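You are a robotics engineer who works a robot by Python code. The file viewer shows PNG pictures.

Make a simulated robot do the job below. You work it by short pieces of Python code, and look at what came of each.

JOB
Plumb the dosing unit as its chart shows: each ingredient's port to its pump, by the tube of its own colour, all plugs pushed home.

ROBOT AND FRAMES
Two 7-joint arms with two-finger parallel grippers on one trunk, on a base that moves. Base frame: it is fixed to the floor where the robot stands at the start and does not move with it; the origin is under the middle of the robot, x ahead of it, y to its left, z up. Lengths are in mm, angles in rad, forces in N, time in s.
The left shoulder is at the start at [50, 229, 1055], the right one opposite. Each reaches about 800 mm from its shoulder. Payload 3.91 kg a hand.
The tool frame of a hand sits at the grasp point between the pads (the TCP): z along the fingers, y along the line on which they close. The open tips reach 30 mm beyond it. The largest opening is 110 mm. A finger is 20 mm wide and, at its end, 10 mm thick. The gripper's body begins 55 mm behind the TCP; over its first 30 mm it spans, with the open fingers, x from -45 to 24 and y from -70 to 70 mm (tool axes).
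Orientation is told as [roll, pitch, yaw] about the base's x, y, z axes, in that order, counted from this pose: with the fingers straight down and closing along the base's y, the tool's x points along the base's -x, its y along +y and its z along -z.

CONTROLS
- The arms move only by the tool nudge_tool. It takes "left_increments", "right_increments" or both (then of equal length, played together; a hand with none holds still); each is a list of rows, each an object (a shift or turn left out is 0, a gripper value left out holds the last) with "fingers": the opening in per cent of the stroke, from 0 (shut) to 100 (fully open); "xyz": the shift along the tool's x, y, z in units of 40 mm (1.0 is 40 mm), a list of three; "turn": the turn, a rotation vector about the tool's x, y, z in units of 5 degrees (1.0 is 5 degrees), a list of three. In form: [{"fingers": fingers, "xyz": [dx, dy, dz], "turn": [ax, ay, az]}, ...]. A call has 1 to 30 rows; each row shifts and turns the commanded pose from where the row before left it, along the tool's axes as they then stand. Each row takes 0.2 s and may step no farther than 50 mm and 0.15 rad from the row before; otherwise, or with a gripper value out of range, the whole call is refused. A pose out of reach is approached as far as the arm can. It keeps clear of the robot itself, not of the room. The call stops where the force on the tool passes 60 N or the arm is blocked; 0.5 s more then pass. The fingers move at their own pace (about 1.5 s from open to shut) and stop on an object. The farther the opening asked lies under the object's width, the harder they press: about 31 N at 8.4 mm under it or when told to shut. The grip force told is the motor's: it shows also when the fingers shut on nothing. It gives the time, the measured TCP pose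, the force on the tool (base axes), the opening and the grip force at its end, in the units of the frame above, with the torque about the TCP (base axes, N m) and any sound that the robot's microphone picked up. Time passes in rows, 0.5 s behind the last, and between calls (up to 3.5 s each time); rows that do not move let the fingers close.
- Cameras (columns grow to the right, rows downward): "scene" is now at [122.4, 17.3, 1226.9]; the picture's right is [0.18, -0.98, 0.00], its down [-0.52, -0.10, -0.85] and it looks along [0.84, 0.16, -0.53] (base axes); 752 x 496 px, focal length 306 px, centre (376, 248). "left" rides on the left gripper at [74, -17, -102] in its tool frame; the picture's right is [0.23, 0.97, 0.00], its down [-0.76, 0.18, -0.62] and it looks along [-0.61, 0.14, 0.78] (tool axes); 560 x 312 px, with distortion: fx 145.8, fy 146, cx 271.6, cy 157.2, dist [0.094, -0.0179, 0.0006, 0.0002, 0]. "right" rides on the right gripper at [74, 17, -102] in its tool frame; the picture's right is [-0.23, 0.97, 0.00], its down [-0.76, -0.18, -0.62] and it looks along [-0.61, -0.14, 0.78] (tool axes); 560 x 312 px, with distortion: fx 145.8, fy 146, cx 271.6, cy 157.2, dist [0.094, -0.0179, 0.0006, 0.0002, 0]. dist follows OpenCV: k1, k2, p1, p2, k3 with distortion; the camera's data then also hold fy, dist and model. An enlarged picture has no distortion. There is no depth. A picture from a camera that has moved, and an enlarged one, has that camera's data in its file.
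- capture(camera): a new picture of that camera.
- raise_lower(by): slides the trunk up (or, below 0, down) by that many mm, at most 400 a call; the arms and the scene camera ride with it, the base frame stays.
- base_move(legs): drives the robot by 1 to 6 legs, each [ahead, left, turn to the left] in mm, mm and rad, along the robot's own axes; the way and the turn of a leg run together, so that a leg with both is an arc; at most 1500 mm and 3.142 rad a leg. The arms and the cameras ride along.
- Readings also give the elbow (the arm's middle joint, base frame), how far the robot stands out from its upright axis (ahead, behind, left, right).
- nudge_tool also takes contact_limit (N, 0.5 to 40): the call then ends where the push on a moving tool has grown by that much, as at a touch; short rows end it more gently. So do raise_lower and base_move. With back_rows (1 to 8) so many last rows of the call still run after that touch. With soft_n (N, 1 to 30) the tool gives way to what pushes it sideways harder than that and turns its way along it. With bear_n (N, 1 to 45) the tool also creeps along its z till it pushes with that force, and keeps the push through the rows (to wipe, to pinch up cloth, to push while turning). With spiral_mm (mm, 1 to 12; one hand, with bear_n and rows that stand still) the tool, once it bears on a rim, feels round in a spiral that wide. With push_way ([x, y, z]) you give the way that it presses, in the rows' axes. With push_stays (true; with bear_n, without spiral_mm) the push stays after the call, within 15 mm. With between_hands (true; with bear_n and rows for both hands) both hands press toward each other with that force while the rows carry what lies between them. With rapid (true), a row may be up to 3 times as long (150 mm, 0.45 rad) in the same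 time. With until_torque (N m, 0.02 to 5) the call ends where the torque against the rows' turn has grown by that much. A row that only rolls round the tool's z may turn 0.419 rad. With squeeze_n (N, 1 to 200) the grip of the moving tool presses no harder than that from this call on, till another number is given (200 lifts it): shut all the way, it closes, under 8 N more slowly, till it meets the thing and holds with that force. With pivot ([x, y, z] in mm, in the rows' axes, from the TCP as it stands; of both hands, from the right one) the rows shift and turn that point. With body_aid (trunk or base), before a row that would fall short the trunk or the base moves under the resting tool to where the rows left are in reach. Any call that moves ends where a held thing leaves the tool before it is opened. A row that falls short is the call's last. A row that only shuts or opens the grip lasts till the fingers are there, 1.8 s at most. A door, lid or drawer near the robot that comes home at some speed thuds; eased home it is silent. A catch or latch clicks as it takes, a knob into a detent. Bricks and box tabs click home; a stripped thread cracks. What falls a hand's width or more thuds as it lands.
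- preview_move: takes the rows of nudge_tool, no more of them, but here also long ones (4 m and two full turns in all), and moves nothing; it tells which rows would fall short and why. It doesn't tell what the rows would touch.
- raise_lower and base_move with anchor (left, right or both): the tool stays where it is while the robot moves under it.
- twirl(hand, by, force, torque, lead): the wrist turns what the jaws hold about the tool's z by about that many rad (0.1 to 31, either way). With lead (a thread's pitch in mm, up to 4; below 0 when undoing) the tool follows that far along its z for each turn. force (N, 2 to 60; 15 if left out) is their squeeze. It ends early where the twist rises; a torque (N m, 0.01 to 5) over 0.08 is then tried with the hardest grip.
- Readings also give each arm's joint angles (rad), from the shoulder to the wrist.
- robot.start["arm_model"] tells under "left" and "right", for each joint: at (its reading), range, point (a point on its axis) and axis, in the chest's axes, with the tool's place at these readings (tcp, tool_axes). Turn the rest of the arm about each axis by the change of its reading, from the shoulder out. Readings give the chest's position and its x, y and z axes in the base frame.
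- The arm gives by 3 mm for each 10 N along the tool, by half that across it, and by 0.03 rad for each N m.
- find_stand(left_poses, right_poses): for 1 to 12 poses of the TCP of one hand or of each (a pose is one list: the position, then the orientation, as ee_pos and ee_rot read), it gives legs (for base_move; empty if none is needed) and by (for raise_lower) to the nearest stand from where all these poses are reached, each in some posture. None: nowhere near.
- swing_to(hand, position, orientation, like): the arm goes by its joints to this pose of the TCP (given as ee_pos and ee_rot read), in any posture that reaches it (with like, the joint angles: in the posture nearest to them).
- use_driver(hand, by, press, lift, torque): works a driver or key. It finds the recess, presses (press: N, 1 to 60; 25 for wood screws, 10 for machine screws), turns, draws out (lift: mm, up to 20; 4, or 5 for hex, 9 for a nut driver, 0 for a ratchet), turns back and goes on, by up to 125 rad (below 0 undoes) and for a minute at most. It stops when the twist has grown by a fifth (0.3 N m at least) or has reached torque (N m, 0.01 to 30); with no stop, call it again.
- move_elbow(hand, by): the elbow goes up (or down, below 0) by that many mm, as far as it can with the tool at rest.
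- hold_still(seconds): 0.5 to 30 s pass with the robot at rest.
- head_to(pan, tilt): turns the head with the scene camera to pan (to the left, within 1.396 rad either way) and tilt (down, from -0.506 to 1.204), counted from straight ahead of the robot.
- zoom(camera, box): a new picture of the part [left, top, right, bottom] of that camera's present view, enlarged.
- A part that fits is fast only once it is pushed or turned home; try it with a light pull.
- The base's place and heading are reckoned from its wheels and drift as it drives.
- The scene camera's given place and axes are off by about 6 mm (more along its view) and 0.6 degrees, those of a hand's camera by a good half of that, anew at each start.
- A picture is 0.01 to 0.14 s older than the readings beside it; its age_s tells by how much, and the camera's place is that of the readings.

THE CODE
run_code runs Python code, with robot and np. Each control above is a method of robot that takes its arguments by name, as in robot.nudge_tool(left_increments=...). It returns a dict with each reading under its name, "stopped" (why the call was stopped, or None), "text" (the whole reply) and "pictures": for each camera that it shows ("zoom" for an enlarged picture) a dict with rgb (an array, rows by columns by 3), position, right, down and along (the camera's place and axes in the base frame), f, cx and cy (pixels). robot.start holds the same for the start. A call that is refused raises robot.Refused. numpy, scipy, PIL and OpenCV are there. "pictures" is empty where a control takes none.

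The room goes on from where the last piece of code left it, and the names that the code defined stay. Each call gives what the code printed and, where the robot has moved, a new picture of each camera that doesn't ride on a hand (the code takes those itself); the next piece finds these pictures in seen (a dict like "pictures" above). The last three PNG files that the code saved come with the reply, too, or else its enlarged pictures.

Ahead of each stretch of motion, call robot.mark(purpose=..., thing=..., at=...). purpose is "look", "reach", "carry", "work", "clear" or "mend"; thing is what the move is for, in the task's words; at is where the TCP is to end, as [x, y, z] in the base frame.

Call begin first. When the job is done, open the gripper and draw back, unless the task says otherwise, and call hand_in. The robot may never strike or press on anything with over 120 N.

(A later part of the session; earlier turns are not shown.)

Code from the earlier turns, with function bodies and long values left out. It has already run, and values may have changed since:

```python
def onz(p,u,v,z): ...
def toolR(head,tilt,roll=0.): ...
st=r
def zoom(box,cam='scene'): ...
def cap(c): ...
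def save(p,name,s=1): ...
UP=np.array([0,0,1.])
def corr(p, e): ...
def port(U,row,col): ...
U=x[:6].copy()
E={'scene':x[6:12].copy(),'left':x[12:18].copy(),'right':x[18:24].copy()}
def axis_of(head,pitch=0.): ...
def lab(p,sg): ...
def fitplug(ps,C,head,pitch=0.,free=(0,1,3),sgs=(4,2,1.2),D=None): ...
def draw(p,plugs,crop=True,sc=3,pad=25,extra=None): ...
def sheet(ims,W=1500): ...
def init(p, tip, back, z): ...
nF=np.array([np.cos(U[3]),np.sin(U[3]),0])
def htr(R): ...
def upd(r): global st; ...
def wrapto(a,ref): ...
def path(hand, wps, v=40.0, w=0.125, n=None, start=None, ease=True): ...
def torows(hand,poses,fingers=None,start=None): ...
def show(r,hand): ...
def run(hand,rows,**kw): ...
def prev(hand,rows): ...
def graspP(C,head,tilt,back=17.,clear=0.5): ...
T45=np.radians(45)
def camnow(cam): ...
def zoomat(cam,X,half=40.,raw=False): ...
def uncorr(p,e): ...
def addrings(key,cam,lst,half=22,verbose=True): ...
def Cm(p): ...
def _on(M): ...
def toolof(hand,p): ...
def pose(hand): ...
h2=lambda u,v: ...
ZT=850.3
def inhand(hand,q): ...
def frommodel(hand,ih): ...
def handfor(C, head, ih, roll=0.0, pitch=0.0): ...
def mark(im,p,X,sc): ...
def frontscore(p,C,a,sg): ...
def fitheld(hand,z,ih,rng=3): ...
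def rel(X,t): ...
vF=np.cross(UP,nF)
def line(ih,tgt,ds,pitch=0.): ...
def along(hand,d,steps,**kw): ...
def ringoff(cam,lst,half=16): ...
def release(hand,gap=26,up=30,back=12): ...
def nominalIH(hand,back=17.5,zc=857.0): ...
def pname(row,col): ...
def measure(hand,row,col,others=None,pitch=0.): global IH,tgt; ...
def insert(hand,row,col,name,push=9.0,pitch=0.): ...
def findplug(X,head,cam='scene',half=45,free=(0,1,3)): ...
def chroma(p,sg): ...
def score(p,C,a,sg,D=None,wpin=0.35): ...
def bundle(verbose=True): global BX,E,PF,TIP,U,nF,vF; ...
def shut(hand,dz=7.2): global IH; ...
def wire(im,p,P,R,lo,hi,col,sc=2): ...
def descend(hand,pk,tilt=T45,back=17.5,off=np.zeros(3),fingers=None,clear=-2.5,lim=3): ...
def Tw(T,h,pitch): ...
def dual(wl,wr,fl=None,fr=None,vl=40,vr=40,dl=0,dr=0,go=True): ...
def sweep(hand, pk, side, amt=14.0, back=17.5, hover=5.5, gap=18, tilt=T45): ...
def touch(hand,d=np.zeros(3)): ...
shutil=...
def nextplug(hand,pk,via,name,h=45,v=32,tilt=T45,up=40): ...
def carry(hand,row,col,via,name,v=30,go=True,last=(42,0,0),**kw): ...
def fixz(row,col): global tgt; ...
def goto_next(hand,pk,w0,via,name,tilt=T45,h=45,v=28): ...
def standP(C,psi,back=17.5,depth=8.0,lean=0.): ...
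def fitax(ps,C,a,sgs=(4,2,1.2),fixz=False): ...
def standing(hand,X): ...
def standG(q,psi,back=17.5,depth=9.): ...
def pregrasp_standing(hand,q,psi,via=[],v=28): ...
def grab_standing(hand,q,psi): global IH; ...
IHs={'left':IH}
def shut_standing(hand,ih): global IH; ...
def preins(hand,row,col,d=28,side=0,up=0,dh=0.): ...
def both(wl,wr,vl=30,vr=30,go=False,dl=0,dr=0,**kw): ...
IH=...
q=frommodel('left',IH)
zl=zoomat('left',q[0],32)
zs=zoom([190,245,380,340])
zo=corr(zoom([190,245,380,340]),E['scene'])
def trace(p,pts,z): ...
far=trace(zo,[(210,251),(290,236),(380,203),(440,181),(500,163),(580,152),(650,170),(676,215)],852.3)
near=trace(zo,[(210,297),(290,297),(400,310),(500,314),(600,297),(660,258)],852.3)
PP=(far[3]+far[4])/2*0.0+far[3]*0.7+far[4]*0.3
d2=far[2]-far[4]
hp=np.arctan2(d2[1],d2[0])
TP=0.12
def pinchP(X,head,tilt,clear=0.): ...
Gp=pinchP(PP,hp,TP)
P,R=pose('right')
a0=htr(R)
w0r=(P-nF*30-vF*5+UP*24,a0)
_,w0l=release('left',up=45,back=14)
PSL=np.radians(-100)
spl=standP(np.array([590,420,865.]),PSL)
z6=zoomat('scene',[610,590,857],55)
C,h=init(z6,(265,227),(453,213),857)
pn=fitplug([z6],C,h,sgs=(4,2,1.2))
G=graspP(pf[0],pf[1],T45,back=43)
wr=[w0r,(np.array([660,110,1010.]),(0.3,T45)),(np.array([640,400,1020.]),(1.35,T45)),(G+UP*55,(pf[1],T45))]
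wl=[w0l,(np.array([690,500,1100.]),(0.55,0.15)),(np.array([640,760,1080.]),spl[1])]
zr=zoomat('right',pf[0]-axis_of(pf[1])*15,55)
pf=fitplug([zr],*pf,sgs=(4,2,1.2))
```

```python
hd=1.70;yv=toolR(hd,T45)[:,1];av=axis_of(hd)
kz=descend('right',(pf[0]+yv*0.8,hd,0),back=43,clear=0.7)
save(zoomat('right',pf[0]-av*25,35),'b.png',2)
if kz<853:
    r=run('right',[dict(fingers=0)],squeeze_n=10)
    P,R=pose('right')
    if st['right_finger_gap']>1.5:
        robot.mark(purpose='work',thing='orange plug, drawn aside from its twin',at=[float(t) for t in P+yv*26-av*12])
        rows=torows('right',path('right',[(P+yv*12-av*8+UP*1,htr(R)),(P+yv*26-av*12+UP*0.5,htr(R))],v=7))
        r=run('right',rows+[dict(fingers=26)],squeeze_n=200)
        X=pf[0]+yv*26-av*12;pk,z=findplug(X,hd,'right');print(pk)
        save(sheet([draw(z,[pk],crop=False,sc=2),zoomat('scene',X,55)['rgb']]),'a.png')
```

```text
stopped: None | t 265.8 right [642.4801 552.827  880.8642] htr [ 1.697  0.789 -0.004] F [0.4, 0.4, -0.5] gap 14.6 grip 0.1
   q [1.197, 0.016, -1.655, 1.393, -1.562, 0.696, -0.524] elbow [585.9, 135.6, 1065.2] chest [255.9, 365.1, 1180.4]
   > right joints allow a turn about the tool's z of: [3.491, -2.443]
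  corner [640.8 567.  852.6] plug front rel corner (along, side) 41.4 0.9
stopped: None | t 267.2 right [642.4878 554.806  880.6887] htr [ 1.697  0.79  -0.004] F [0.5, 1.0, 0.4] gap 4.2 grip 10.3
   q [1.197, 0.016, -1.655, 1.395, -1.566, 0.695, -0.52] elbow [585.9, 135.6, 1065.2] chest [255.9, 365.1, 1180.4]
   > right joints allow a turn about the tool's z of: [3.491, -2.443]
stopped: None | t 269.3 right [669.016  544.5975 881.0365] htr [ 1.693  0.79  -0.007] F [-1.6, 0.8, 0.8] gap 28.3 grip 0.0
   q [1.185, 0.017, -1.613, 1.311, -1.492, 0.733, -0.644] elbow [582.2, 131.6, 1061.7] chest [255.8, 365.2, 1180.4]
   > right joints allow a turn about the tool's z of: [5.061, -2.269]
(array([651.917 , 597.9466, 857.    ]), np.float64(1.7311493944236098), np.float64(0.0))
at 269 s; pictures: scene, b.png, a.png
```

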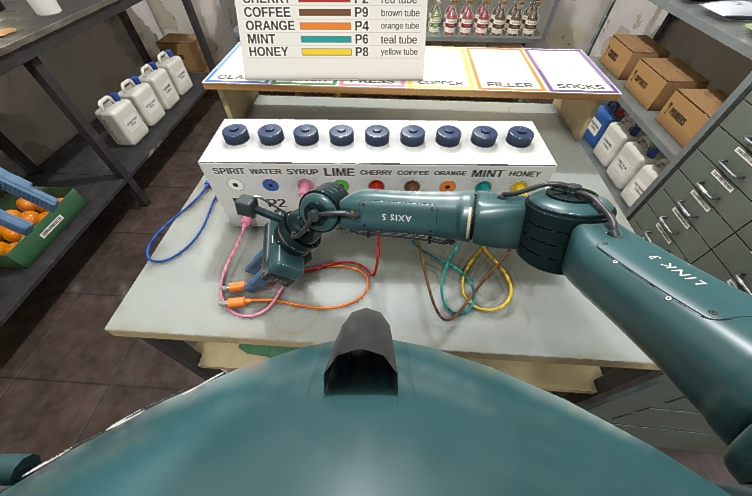

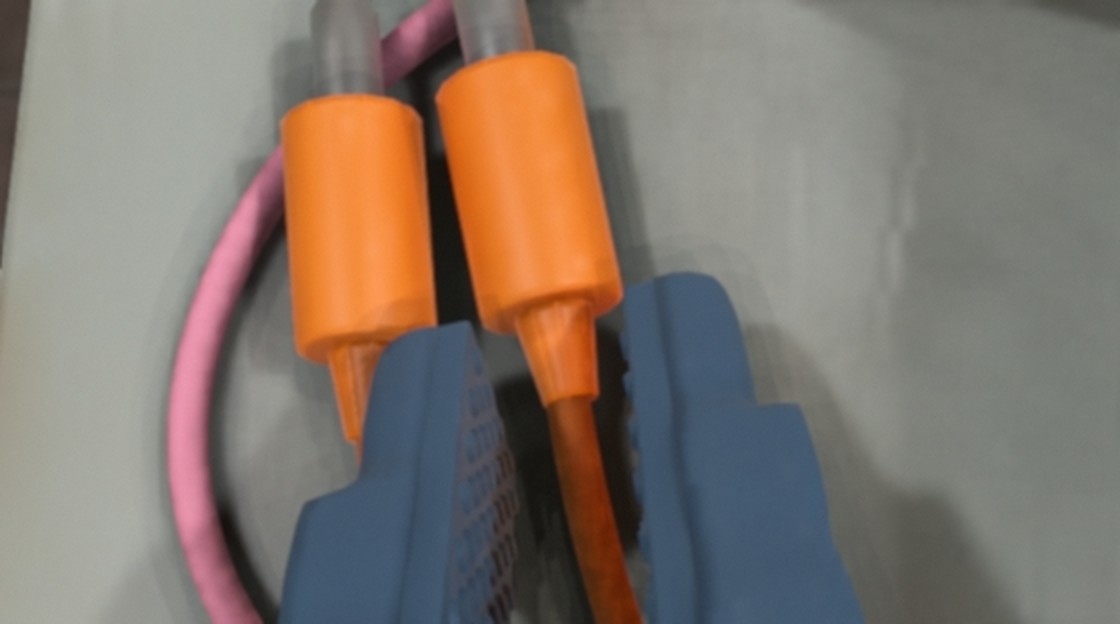

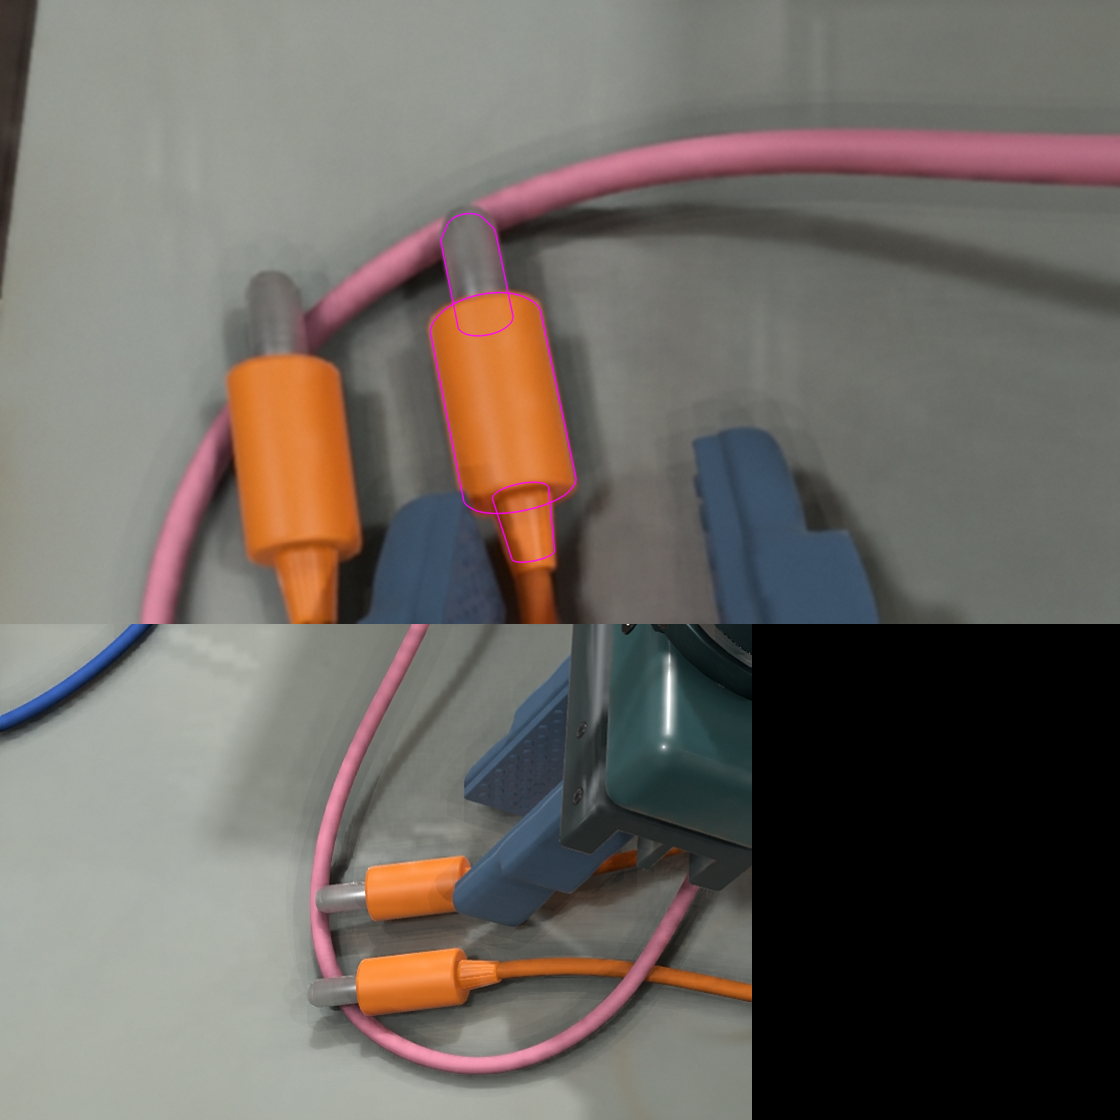

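```python
zs=zoomat('scene',pk[0],45);q2=fitplug([z,zs],*pk,free=(0,1,2,3,4),sgs=(3,1.5));print(q2)
a=(pk[1],T45);G=graspP(pk[0],pk[1],T45,back=17.5,clear=0);yv=toolR(*a)[:,1];P,R=pose('right')
robot.mark(purpose='reach',thing='orange tube, first plug',at=[float(t) for t in G])
rows=torows('right',path('right',[(P+UP*20-yv*3,a),(G+UP*22,a)],v=12),{2:20})
r=run('right',rows)
pk,z=findplug(pk[0],pk[1],'right');print(pk)
zs=zoomat('scene',pk[0],45)
save(sheet([draw(z,[pk],crop=False,sc=2),draw(zs,[pk],crop=False,sc=1)]),'a.png')
```

```text
(array([652.7764, 596.6161, 860.7472]), np.float64(1.7145449626774134), np.float64(0.08398619829143117))
stopped: None | t 270.8 right [660.0253 566.9018 902.3631] htr [ 1.737  0.786 -0.   ] F [0.3, 0.1, -0.3] gap 22.3 grip 0.0
   q [1.22, -0.044, -1.597, 1.29, -1.471, 0.778, -0.634] elbow [582.0, 153.2, 1075.8] chest [255.9, 365.1, 1180.4]
   > right joints allow a turn about the tool's z of: [4.887, -2.269]
(array([652.658 , 595.7488, 857.    ]), np.float64(1.726404692814273), np.float64(0.0))
at 271 s; pictures: scene, a.png
```

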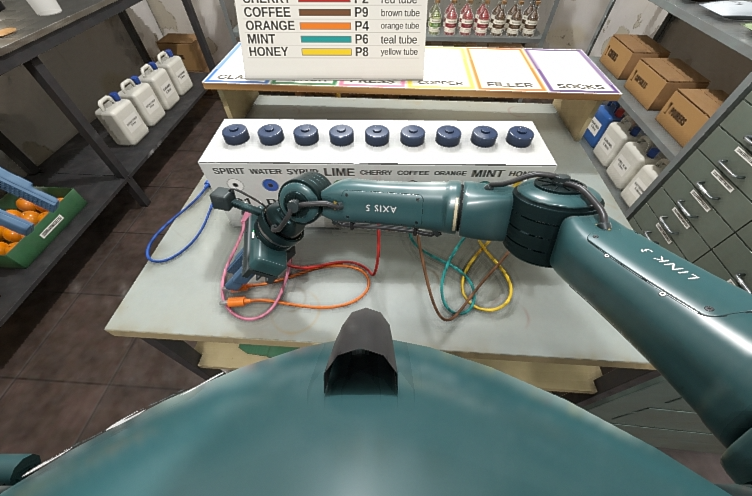

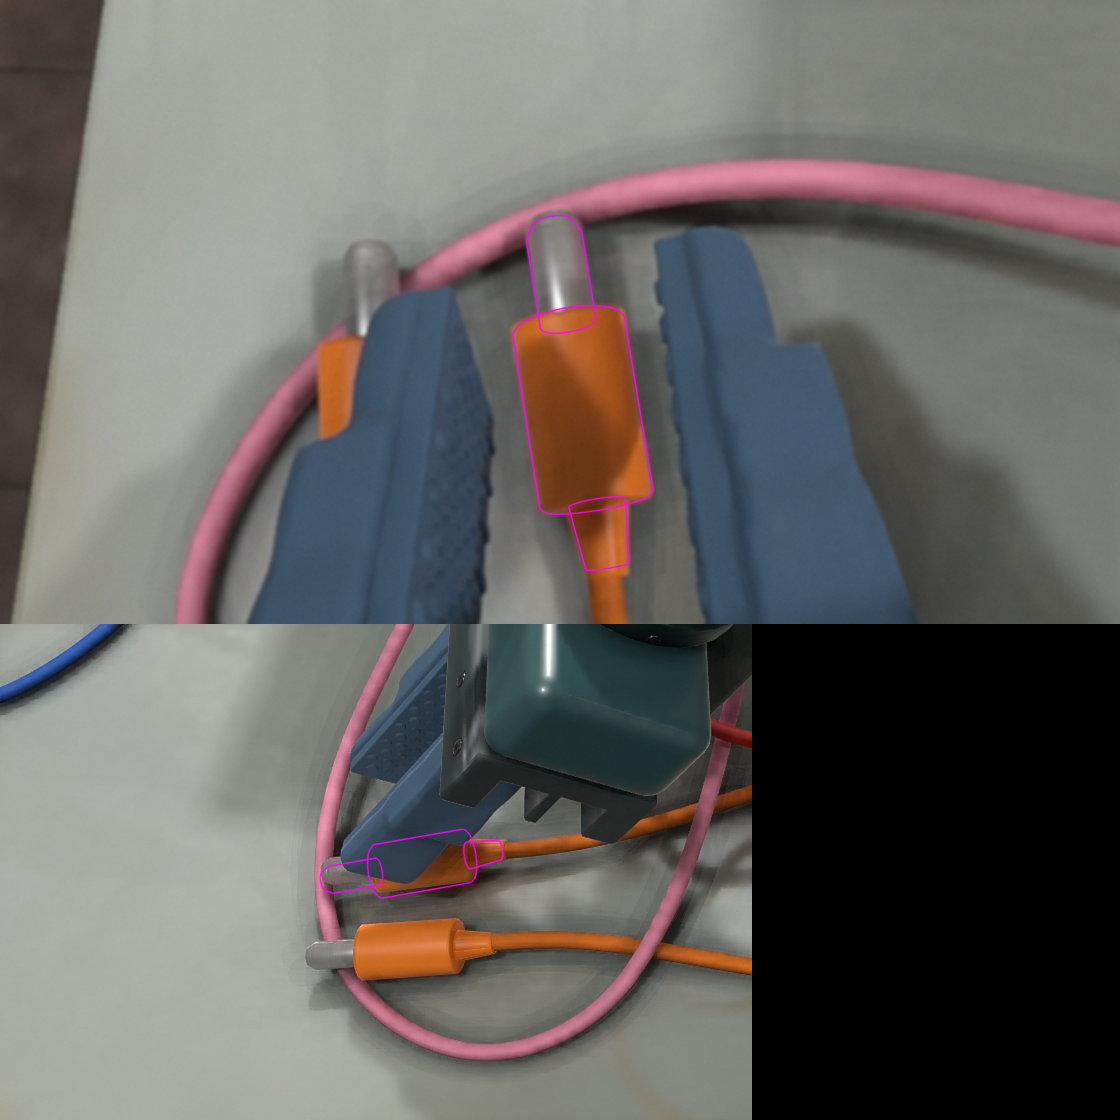

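```python
kz=descend('right',pk,tilt=T45+0.06)
if kz<852:
    r=run('right',[dict(fingers=0)])
    P,R=pose('right');K=P+R@[-10,0,30];h=htr(R)[0];C=K+axis_of(h)*17.5;C[2]=K[2]+9.0
    IH=inhand('right',(C,h,0.07));z=zoomat('right',C,30);IH,t=fitheld('right',z,IH,rng=5);print(t,IH);q=frommodel('right',IH)
    save(sheet([draw(z,[q],crop=False,sc=1),draw(zoomat('scene',q[0],45),[q],crop=False,sc=1)]),'a.png')
```

```text
stopped: stopped in row 7 (right hand): the force on the tool changed by as much as was asked; the commanded pose now lies on the row's line, as far along as the tool got | t 273.0 right [654.8448 562.3861 877.1617] htr [1.728 0.842 0.006] F [0.3, -0.5, 1.0] gap 22.3 grip 0.0
   q [1.141, -0.014, -1.592, 1.285, -1.463, 0.721, -0.712] elbow [575.9, 144.8, 1050.5] chest [255.9, 365.1, 1180.4]
   > right joints allow a turn about the tool's z of: [5.061, -2.269]
  corner [652.2 577.9 849.7] plug front rel corner (along, side) 17.6 3.2
stopped: None | t 273.5 right [654.8497 562.4168 877.1477] htr [1.728 0.841 0.006] F [-0.1, 0.0, 0.9] gap 14.3 grip 30.7
   q [1.141, -0.014, -1.592, 1.285, -1.463, 0.721, -0.712] elbow [575.9, 144.8, 1050.5] chest [255.9, 365.1, 1180.4]
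   > right joints allow a turn about the tool's z of: [5.061, -2.269]
[-1.0984  0.0053] (array([ 7.5871, -0.0473, 36.2783]), array([ 0.7172, -0.0004,  0.6969]))
at 274 s; pictures: scene, a.png
```

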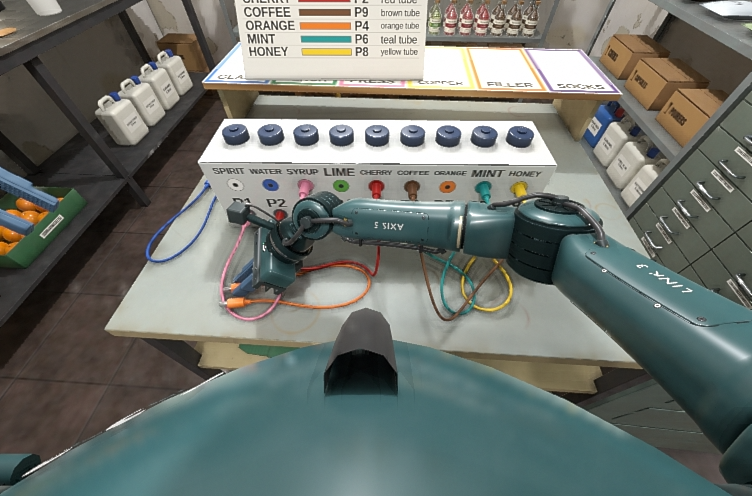

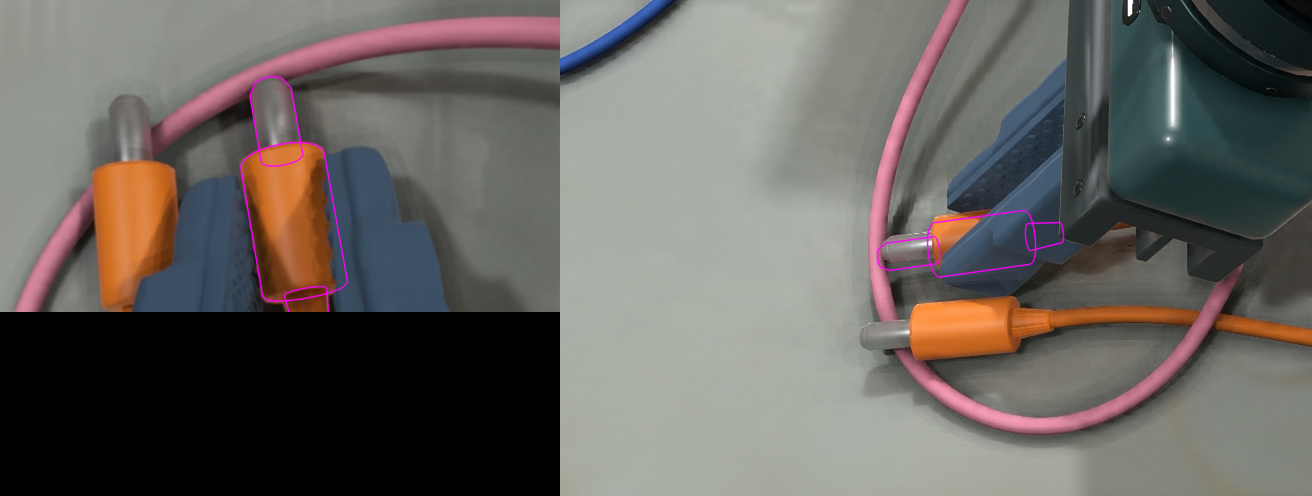

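```python
IHs['right']=IH;q=frommodel('right',IH)
wps=[handfor(q[0]+[0,10,40],q[1],IH,pitch=0.07),Tw([662,570,1010],1.6,0.25),Tw([662,580,1200],1.5,0.45)]
rows=torows('right',path('right',wps,v=20));p=prev('right',rows)
robot.mark(purpose='carry',thing='orange tube plug to ORANGE',at=[float(k) for k in handfor(port(U,1,7),U[3],IH)[0]])
if 'every row' in p['text']: r=run('right',rows)
save(zoom([150,200,410,360]),'a.png');save(cap('left'),'b.png',2)
```

```text
19 rows: every row is in reach
stopped: None | t 277.7 right [ 665.912   622.811  1206.5628] htr [ 1.498  1.224 -0.003] F [-0.4, -0.4, 0.0] gap 14.3 grip 31.0
   q [1.569, -0.079, -1.278, 1.449, -1.564, 0.639, -0.049] elbow [603.4, 163.3, 1188.9] chest [255.9, 365.1, 1180.4]
   > right joints allow a turn about the tool's z of: [4.887, -2.967]
at 278 s; pictures: scene, a.png, b.png
```

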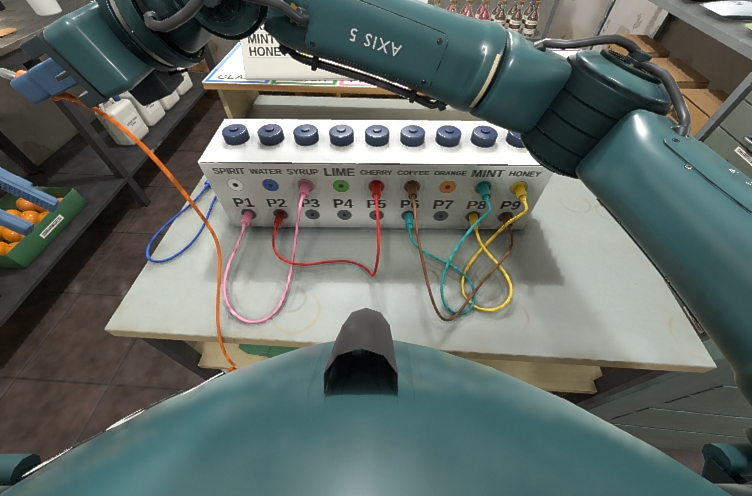

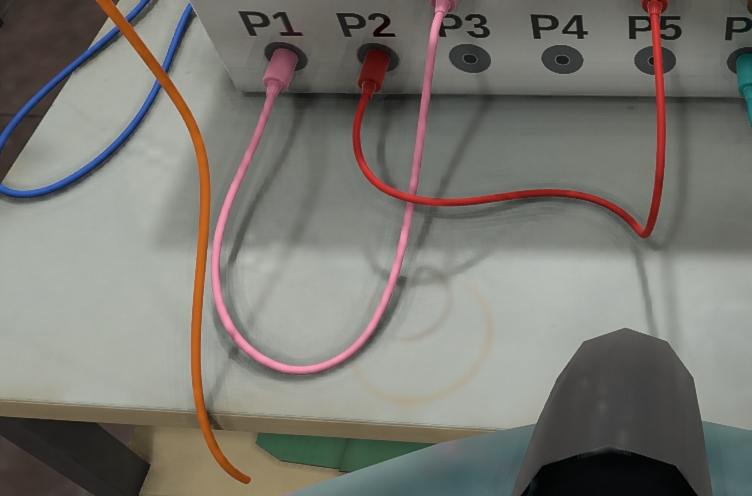

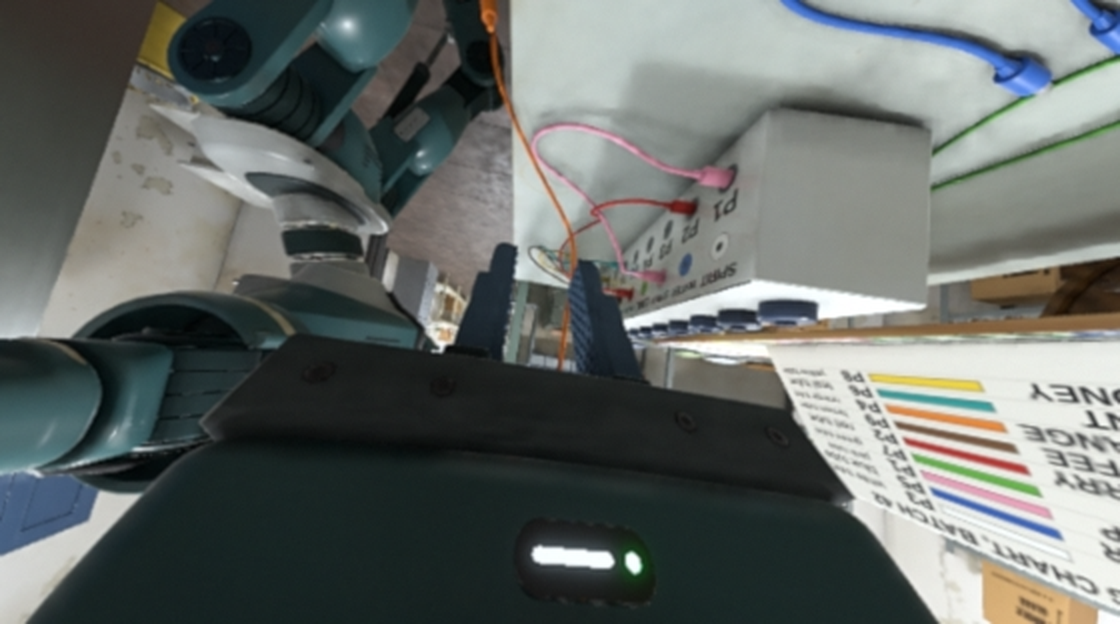

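```python
q=frommodel('right',IH);zs=zoomat('scene',q[0],35);im0=draw(zs,[q],crop=False,sc=1)
wps=[Tw([610,545,1290],1.5,0.5),Tw([590,490,1352],1.5,0.5)]
rows=torows('right',path('right',wps,v=16));p=prev('right',rows)
if 'every row' in p['text']: r=run('right',rows,contact_limit=6)
save(sheet([im0,zoom([150,200,410,360])['rgb']],1600),'a.png');save(zoomat('left',[580,500,880],110),'b.png',2)
```

```text
15 rows: every row is in reach
stopped: None | t 288.6 right [ 590.8854  533.5759 1356.1394] htr [ 1.496  1.267 -0.001] F [-0.4, 0.0, -1.5] gap 14.3 grip 30.9
   q [1.819, 0.147, -1.056, 1.728, -1.452, 0.806, 0.23] elbow [595.0, 91.1, 1266.0] chest [255.9, 365.1, 1180.5]
   > right joints allow a turn about the tool's z of: [4.712, -3.142]
at 289 s; pictures: scene, a.png, b.png
```

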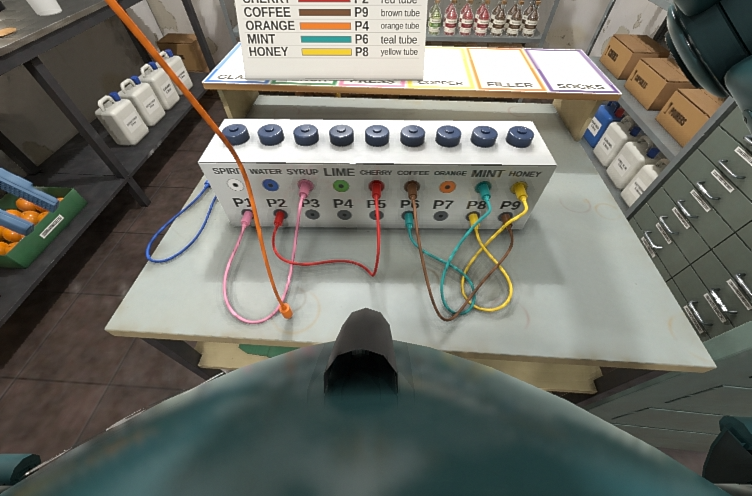

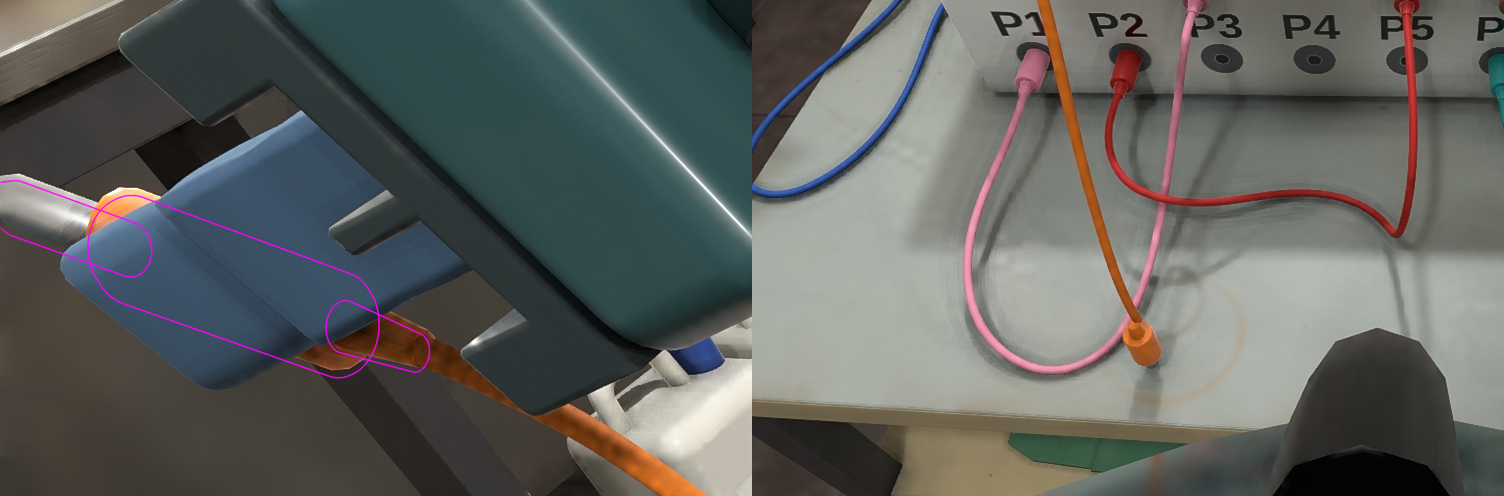

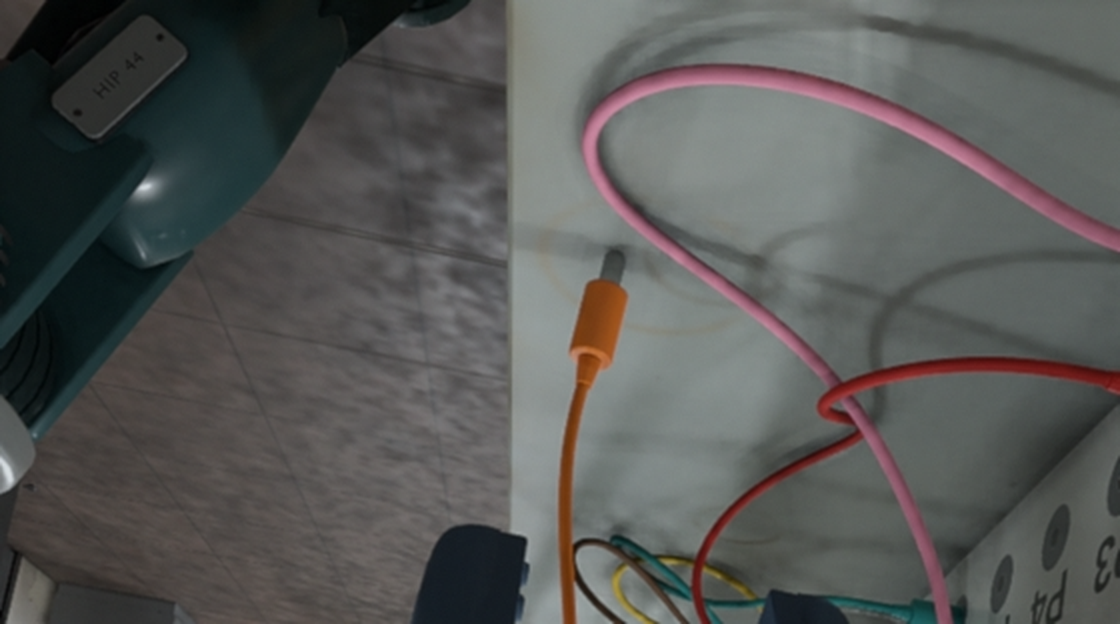

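```python
zs=corr(zoom([150,200,410,360]),E['scene']);X0=onz(zs,1149-752,366,851)+UP*14;print(X0)
qv=standing('left',X0);shutil.copy('a.png','b.png')
if abs(qv[0][2]-865)<5 and qv[2]<-1.3:
    r=pregrasp_standing('left',qv,PSL);qv=standing('left',qv[0])
```

```text
[589.1161 491.5283 865.    ]
standing [594.2846 487.9446 865.5758] axis [ 0.0824  0.0203 -0.9964]
12 rows: every row is in reach
stopped: None | t 291.9 left [603.1732 533.9275 930.7533] htr [ 1.395 -0.753 -0.   ] F [-0.4, 0.2, 0.2] gap 28.0 grip 0.2
   q [1.246, 1.299, -1.606, 2.112, -1.119, 0.901, 1.962] elbow [430.7, 881.7, 1148.6] chest [256.0, 366.2, 1182.9]
   > left joints allow a turn about the tool's z of: [5.061, -1.047]
standing [589.6502 489.2245 866.5027] axis [ 0.0496  0.0129 -0.9987]
at 292 s; pictures: scene, b.png, a.png
```

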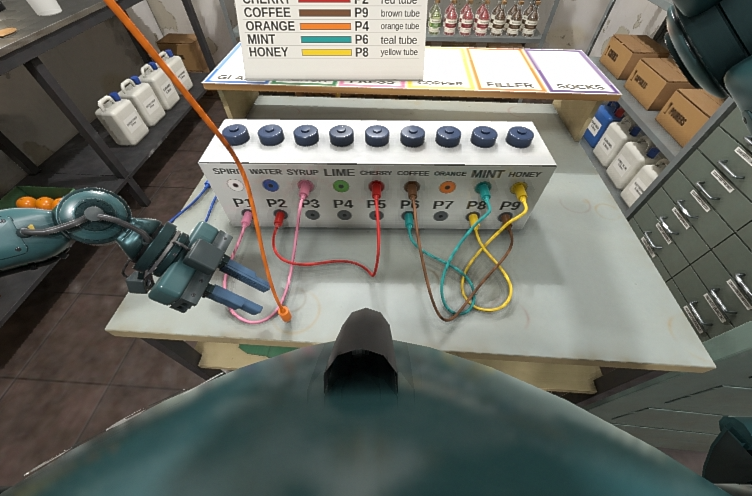

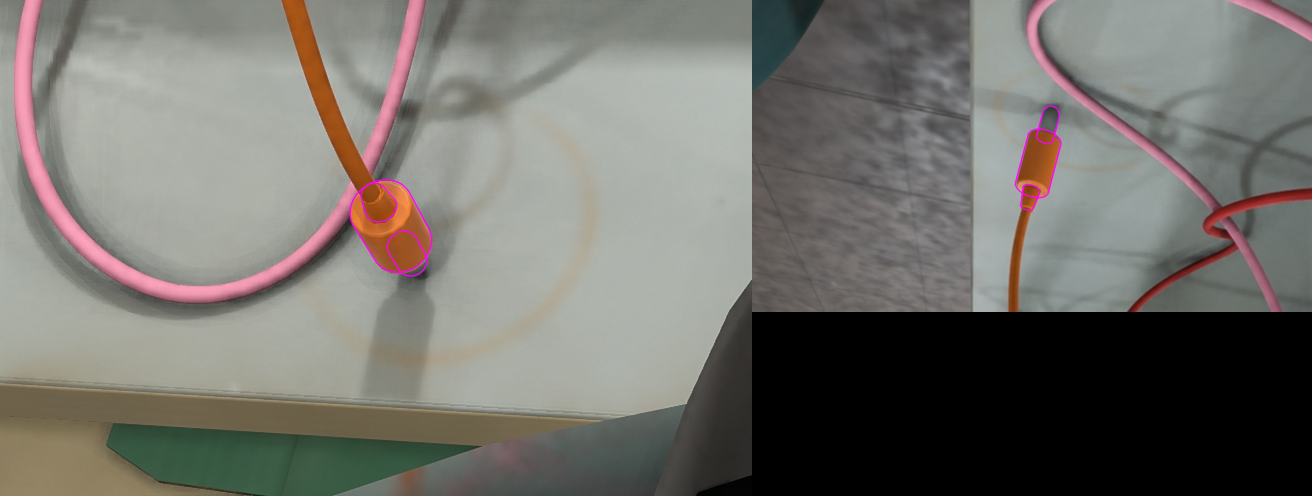

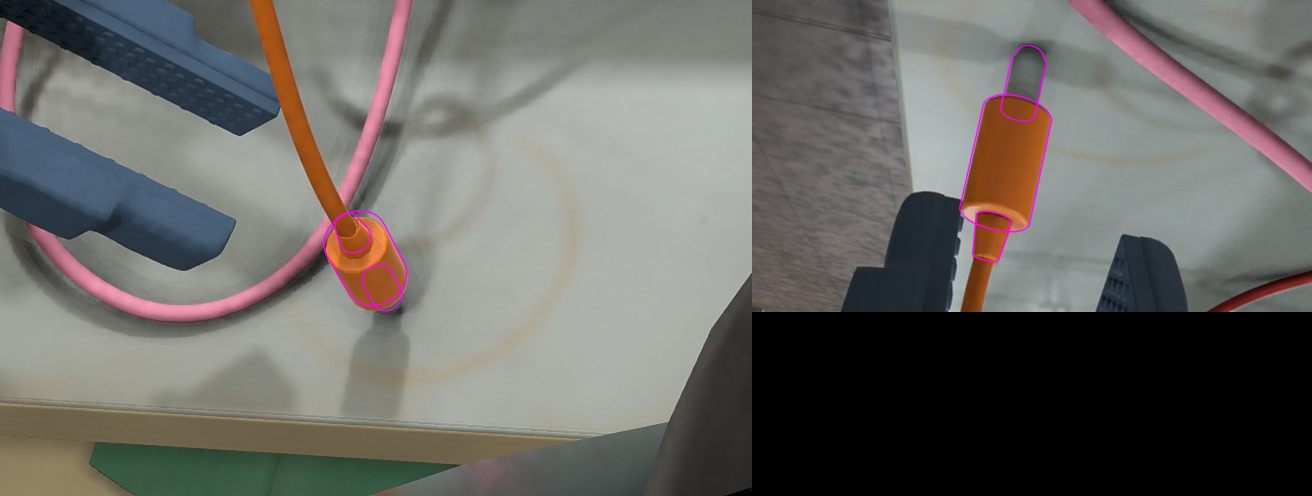

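```python
ih=grab_standing('left',qv,PSL)
al=(ih[0]-[-10,0,30])@[.7071,0,.7071];dp=(ih[0]-[-10,0,30])@[.7071,0,-.7071]
if 15.5<al<20 and 6.5<dp<12 and abs(ih[0][1])<4:
    shut_standing('left',ih)
    P,R=pose('left');a0=htr(R)
    wl=[(P+[0,8,45],a0),(np.array([630,520,1040.]),(0.65,0.0)),preins('left',0,4,62,0,110),preins('left',0,4,45,0,20),preins('left',0,4)]
    wr=[handfor(np.array([630,440,1280.]),1.2,IHs['right'],pitch=0.45),handfor(np.array([680,260,1130.]),0.5,IHs['right'],pitch=0.2),preins('right',1,7,55,-10,35),preins('right',1,7,34)]
    both(wl,wr,vl=28,vr=34,dr=5)
```

```text
stopped: None | t 294.2 left [593.4301 510.2078 899.6972] htr [ 1.398 -0.763 -0.001] F [0.2, 0.3, 1.4] gap 28.0 grip 0.0
   q [1.178, 1.222, -1.651, 2.114, -1.216, 0.785, 2.011] elbow [448.2, 868.1, 1130.6] chest [255.9, 366.2, 1182.9]
   > left joints allow a turn about the tool's z of: [5.061, -1.047]
  before shutting (array([ 7.0019, -0.3245, 38.4291]), array([0.7036, 0.0481, 0.709 ])) along,depth 18.0 6.1
at 294 s; pictures: scene, b.png
```

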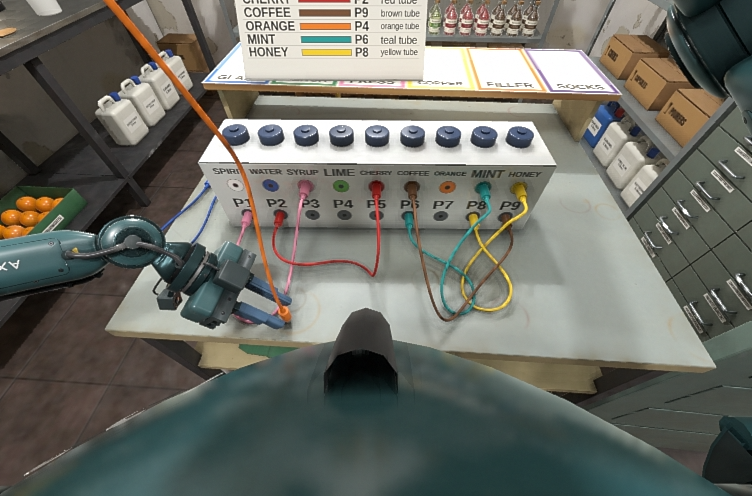

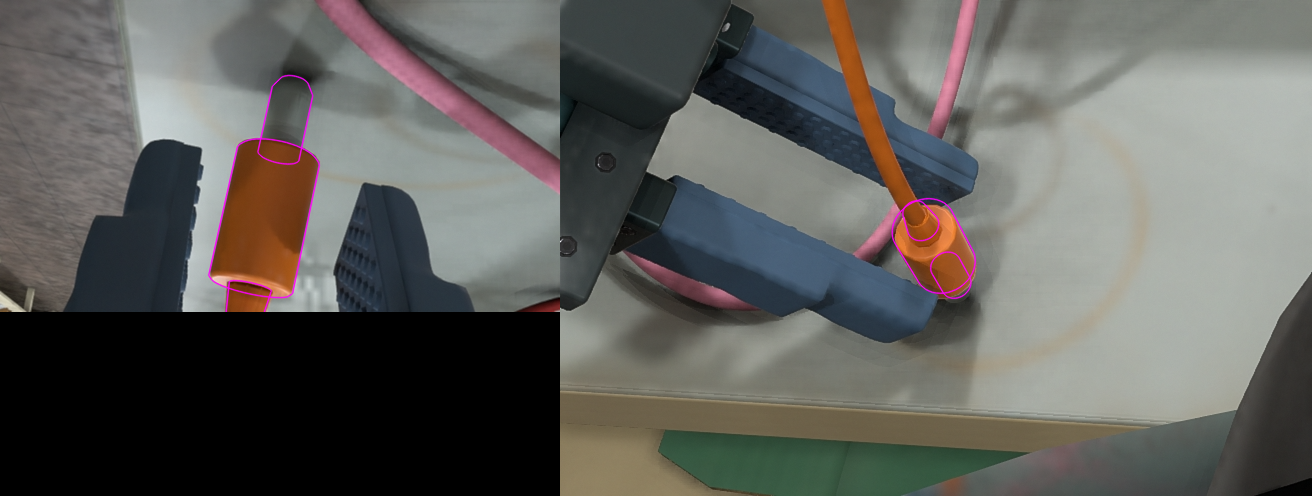

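```python
P,R=pose('left');qw=frommodel('left',ih);n_=R@np.array([.7071,0,-.7071])
r=run('left',torows('left',[(P-n_*2.3,R)]))
ih=inhand('left',qw);shut_standing('left',ih)
P,R=pose('left');a0=htr(R)
wl=[(P+[0,8,45],a0),(np.array([630,520,1040.]),(0.65,0.0)),preins('left',0,4,62,0,110),preins('left',0,4,45,0,20),preins('left',0,4)]
wr=[handfor(np.array([630,440,1280.]),1.2,IHs['right'],pitch=0.45),handfor(np.array([680,260,1130.]),0.5,IHs['right'],pitch=0.2),preins('right',1,7,55,-10,35),preins('right',1,7,34)]
both(wl,wr,vl=28,vr=34,dr=5)
```

```text
stopped: None | t 294.7 left [593.3734 507.5856 897.313 ] htr [ 1.398 -0.763 -0.001] F [0.6, -0.1, 0.4] gap 28.0 grip 0.2
   q [1.18, 1.215, -1.651, 2.115, -1.222, 0.784, 2.019] elbow [451.0, 867.9, 1133.2] chest [256.0, 366.2, 1182.9]
   > left joints allow a turn about the tool's z of: [5.061, -1.047]
stopped: None | t 295.5 left [593.3625 507.5857 897.3143] htr [ 1.398 -0.763 -0.001] F [0.1, 0.0, 0.7] gap 14.6 grip 30.8
   q [1.18, 1.215, -1.651, 2.115, -1.222, 0.784, 2.019] elbow [451.0, 867.9, 1133.2] chest [255.9, 366.2, 1182.9]
   > left joints allow a turn about the tool's z of: [5.061, -1.047]
  shift [2.4  0.06] scene says: depth 0.26 lean 0.014 side -0.28 (array([ 8.9545,  0.0635, 36.6111]), array([0.705 , 0.    , 0.7092]))
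tube span [365, 338, 312, 292, 280, 266, 248, 234, 225, 220, 221, 228, 235, 240, 244, 245, 243, 235, 224, 212, 209, 214, 214, 212, 206, 203]
hands apart 202 wrists 204
26 every row is in reach
at 296 s; pictures: scene, a.png
```

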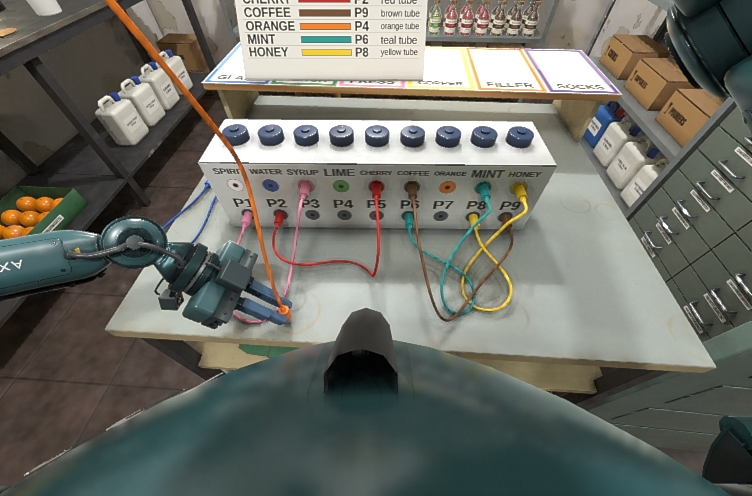

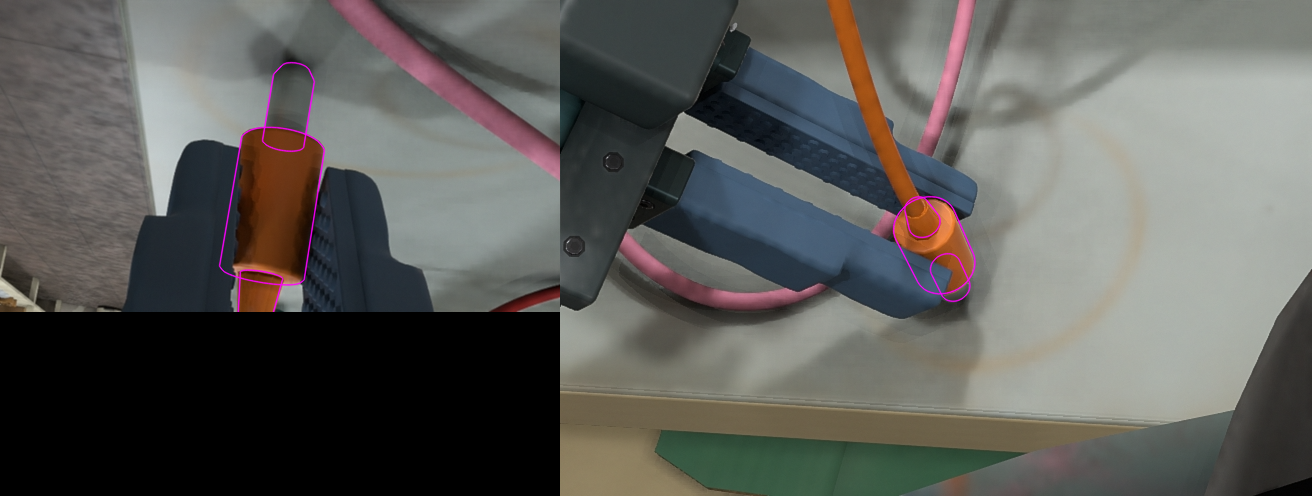

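```python
def handpts(hand,P,R):
    sy=-17 if hand=='left' else 17
    L=[([0,0,20],22),([0,0,-25],32),([-10,35,-75],38),([-10,-35,-75],38),([-10,0,-120],55),([85,sy,-112],25),([0,0,-190],62)]
    return np.array([P+R@np.array(p,float) for p,_ in L]),np.array([r for _,r in L],float)
def clearance(pl,pr):
    out=[]
    for a,b in zip(pl,pr):
        A,ra=handpts('left',*a);B,rb=handpts('right',*b)
        out.append(int((np.linalg.norm(A[:,None]-B[None],axis=2)-ra[:,None]-rb[None]).min()))
    return out
def both(wl,wr,vl=30,vr=30,go=False,dl=0,dr=0,minc=45,**kw):
    n=max(len(path('left',wl,v=vl))+dl,len(path('right',wr,v=vr))+dr)
    pl=[pose('left')]*dl+path('left',wl,v=vl,n=n-dl);pr=[pose('right')]*dr+path('right',wr,v=vr,n=n-dr)
    ends=lambda ps,ih,s:[P+R@(ih[0]-ih[1]*s) for P,R in ps]
    print('tube span',[int(np.linalg.norm(a-b)) for a,b in zip(ends(pl,IHs['left'],75),ends(pr,IHs['right'],75))])
    cl=clearance(pl,pr);print('clearance',cl)
    Lr,Rr=torows('left',pl),torows('right',pr)
    p=robot.preview_move(left_increments=Lr[:30],right_increments=Rr[:30]);print(n,p['text'])
    if go and 'every row is in reach' in p['text'] and min(cl)>minc:
        for i in range(0,n,30):
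            r=upd(robot.nudge_tool(left_increments=Lr[i:i+30],right_increments=Rr[i:i+30],**kw))
            if r['stopped']: break
        show(r,'left');show(r,'right');return r
both(wl,wr,vl=28,vr=34,dr=5)
wl=[(P+[0,8,45],a0),(np.array([630,530,1020.]),(0.65,0.0)),preins('left',0,4,62,15,100),preins('left',0,4,45,0,20),preins('left',0,4)]
wr=[handfor(np.array([630,370,1280.]),1.1,IHs['right'],pitch=0.45),handfor(np.array([680,220,1150.]),0.5,IHs['right'],pitch=0.2),preins('right',1,7,55,-15,35),preins('right',1,7,34)]
both(wl,wr,vl=28,vr=34,dr=3)
```

```text
tube span [365, 338, 312, 292, 280, 266, 248, 234, 225, 220, 221, 228, 235, 240, 244, 245, 243, 235, 224, 212, 209, 214, 214, 212, 206, 203]
clearance [232, 208, 179, 147, 122, 98, 76, 58, 44, 38, 41, 51, 64, 77, 93, 105, 100, 94, 87, 80, 74, 74, 77, 74, 68, 65]
26 every row is in reach
tube span [365, 339, 313, 296, 283, 275, 270, 269, 271, 277, 286, 298, 309, 318, 323, 324, 316, 300, 282, 261, 238, 228, 221, 215, 206, 203]
clearance [232, 208, 180, 155, 139, 127, 118, 112, 110, 112, 118, 129, 140, 152, 165, 176, 165, 150, 136, 121, 101, 90, 83, 77, 68, 65]
26 every row is in reach
at 296 s; pictures: scene
```

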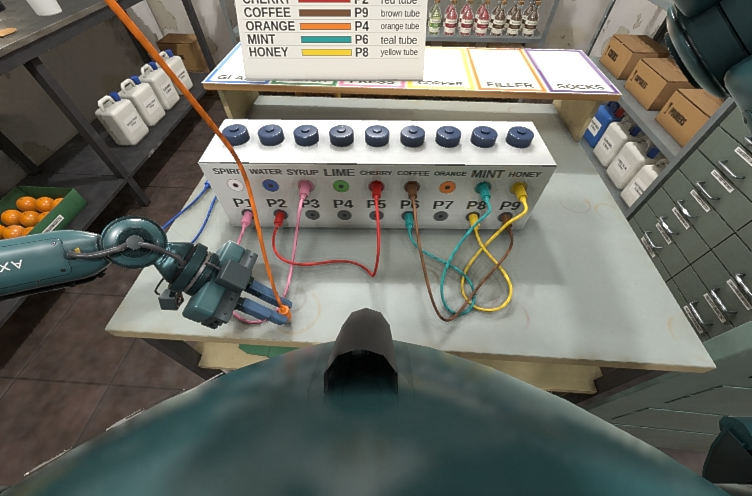

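```python
robot.mark(purpose='carry',thing='orange tube plugs to pump P4 and ORANGE',at=[float(k) for k in handfor(port(U,0,4),U[3],IHs['left'])[0]])
r=both(wl,wr,vl=28,vr=34,dr=3,go=True)
IH=IHs['left'];measure('left',0,4);IHs['left']=IH
```

```text
tube span [365, 339, 313, 296, 283, 275, 270, 269, 271, 277, 286, 298, 309, 318, 323, 324, 316, 300, 282, 261, 238, 228, 221, 215, 206, 203]
clearance [232, 208, 180, 155, 139, 127, 118, 112, 110, 112, 118, 129, 140, 152, 165, 176, 165, 150, 136, 121, 101, 90, 83, 77, 68, 65]
26 every row is in reach
stopped: None | t 301.1 left [728.1055 398.1437 910.9369] htr [-0.075  0.79   0.001] F [0.0, -0.2, -0.6] gap 14.6 grip 30.5
   q [1.491, 0.447, -1.937, 2.039, -2.632, 1.386, 1.84] elbow [610.9, 691.6, 1143.2] chest [256.2, 365.1, 1173.3]
   > left joints allow a turn about the tool's z of: [5.411, -1.571]
   > right joints allow a turn about the tool's z of: [1.92, -5.236]
stopped: None | t 301.1 right [712.9802 211.6827 982.5169] htr [-0.073  0.771  0.002] F [-0.8, -0.6, 0.5] gap 14.3 grip 30.9
   q [1.33, 0.744, -1.517, 2.227, -2.546, 1.532, 1.504] elbow [518.2, -71.2, 1118.5] chest [256.2, 365.1, 1173.3]
   > left joints allow a turn about the tool's z of: [5.411, -1.571]
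   > right joints allow a turn about the tool's z of: [1.92, -5.236]
  ring (0, 4) [ 0.   -1.25  2.02]
  ring (1, 4) [ 0.   -1.34  1.31]
  ring (0, 3) [-0.   -2.    2.21]
  ring (0, 5) [-0.   -1.2   1.93]
in-hand shift [ 0.03 -0.12] port shift [ 0.66 -1.53  0.84] front rel port [-29.44   0.16  -0.56] yaw,pitch -0.002 0.002
at 301 s; pictures: scene, a.png
```

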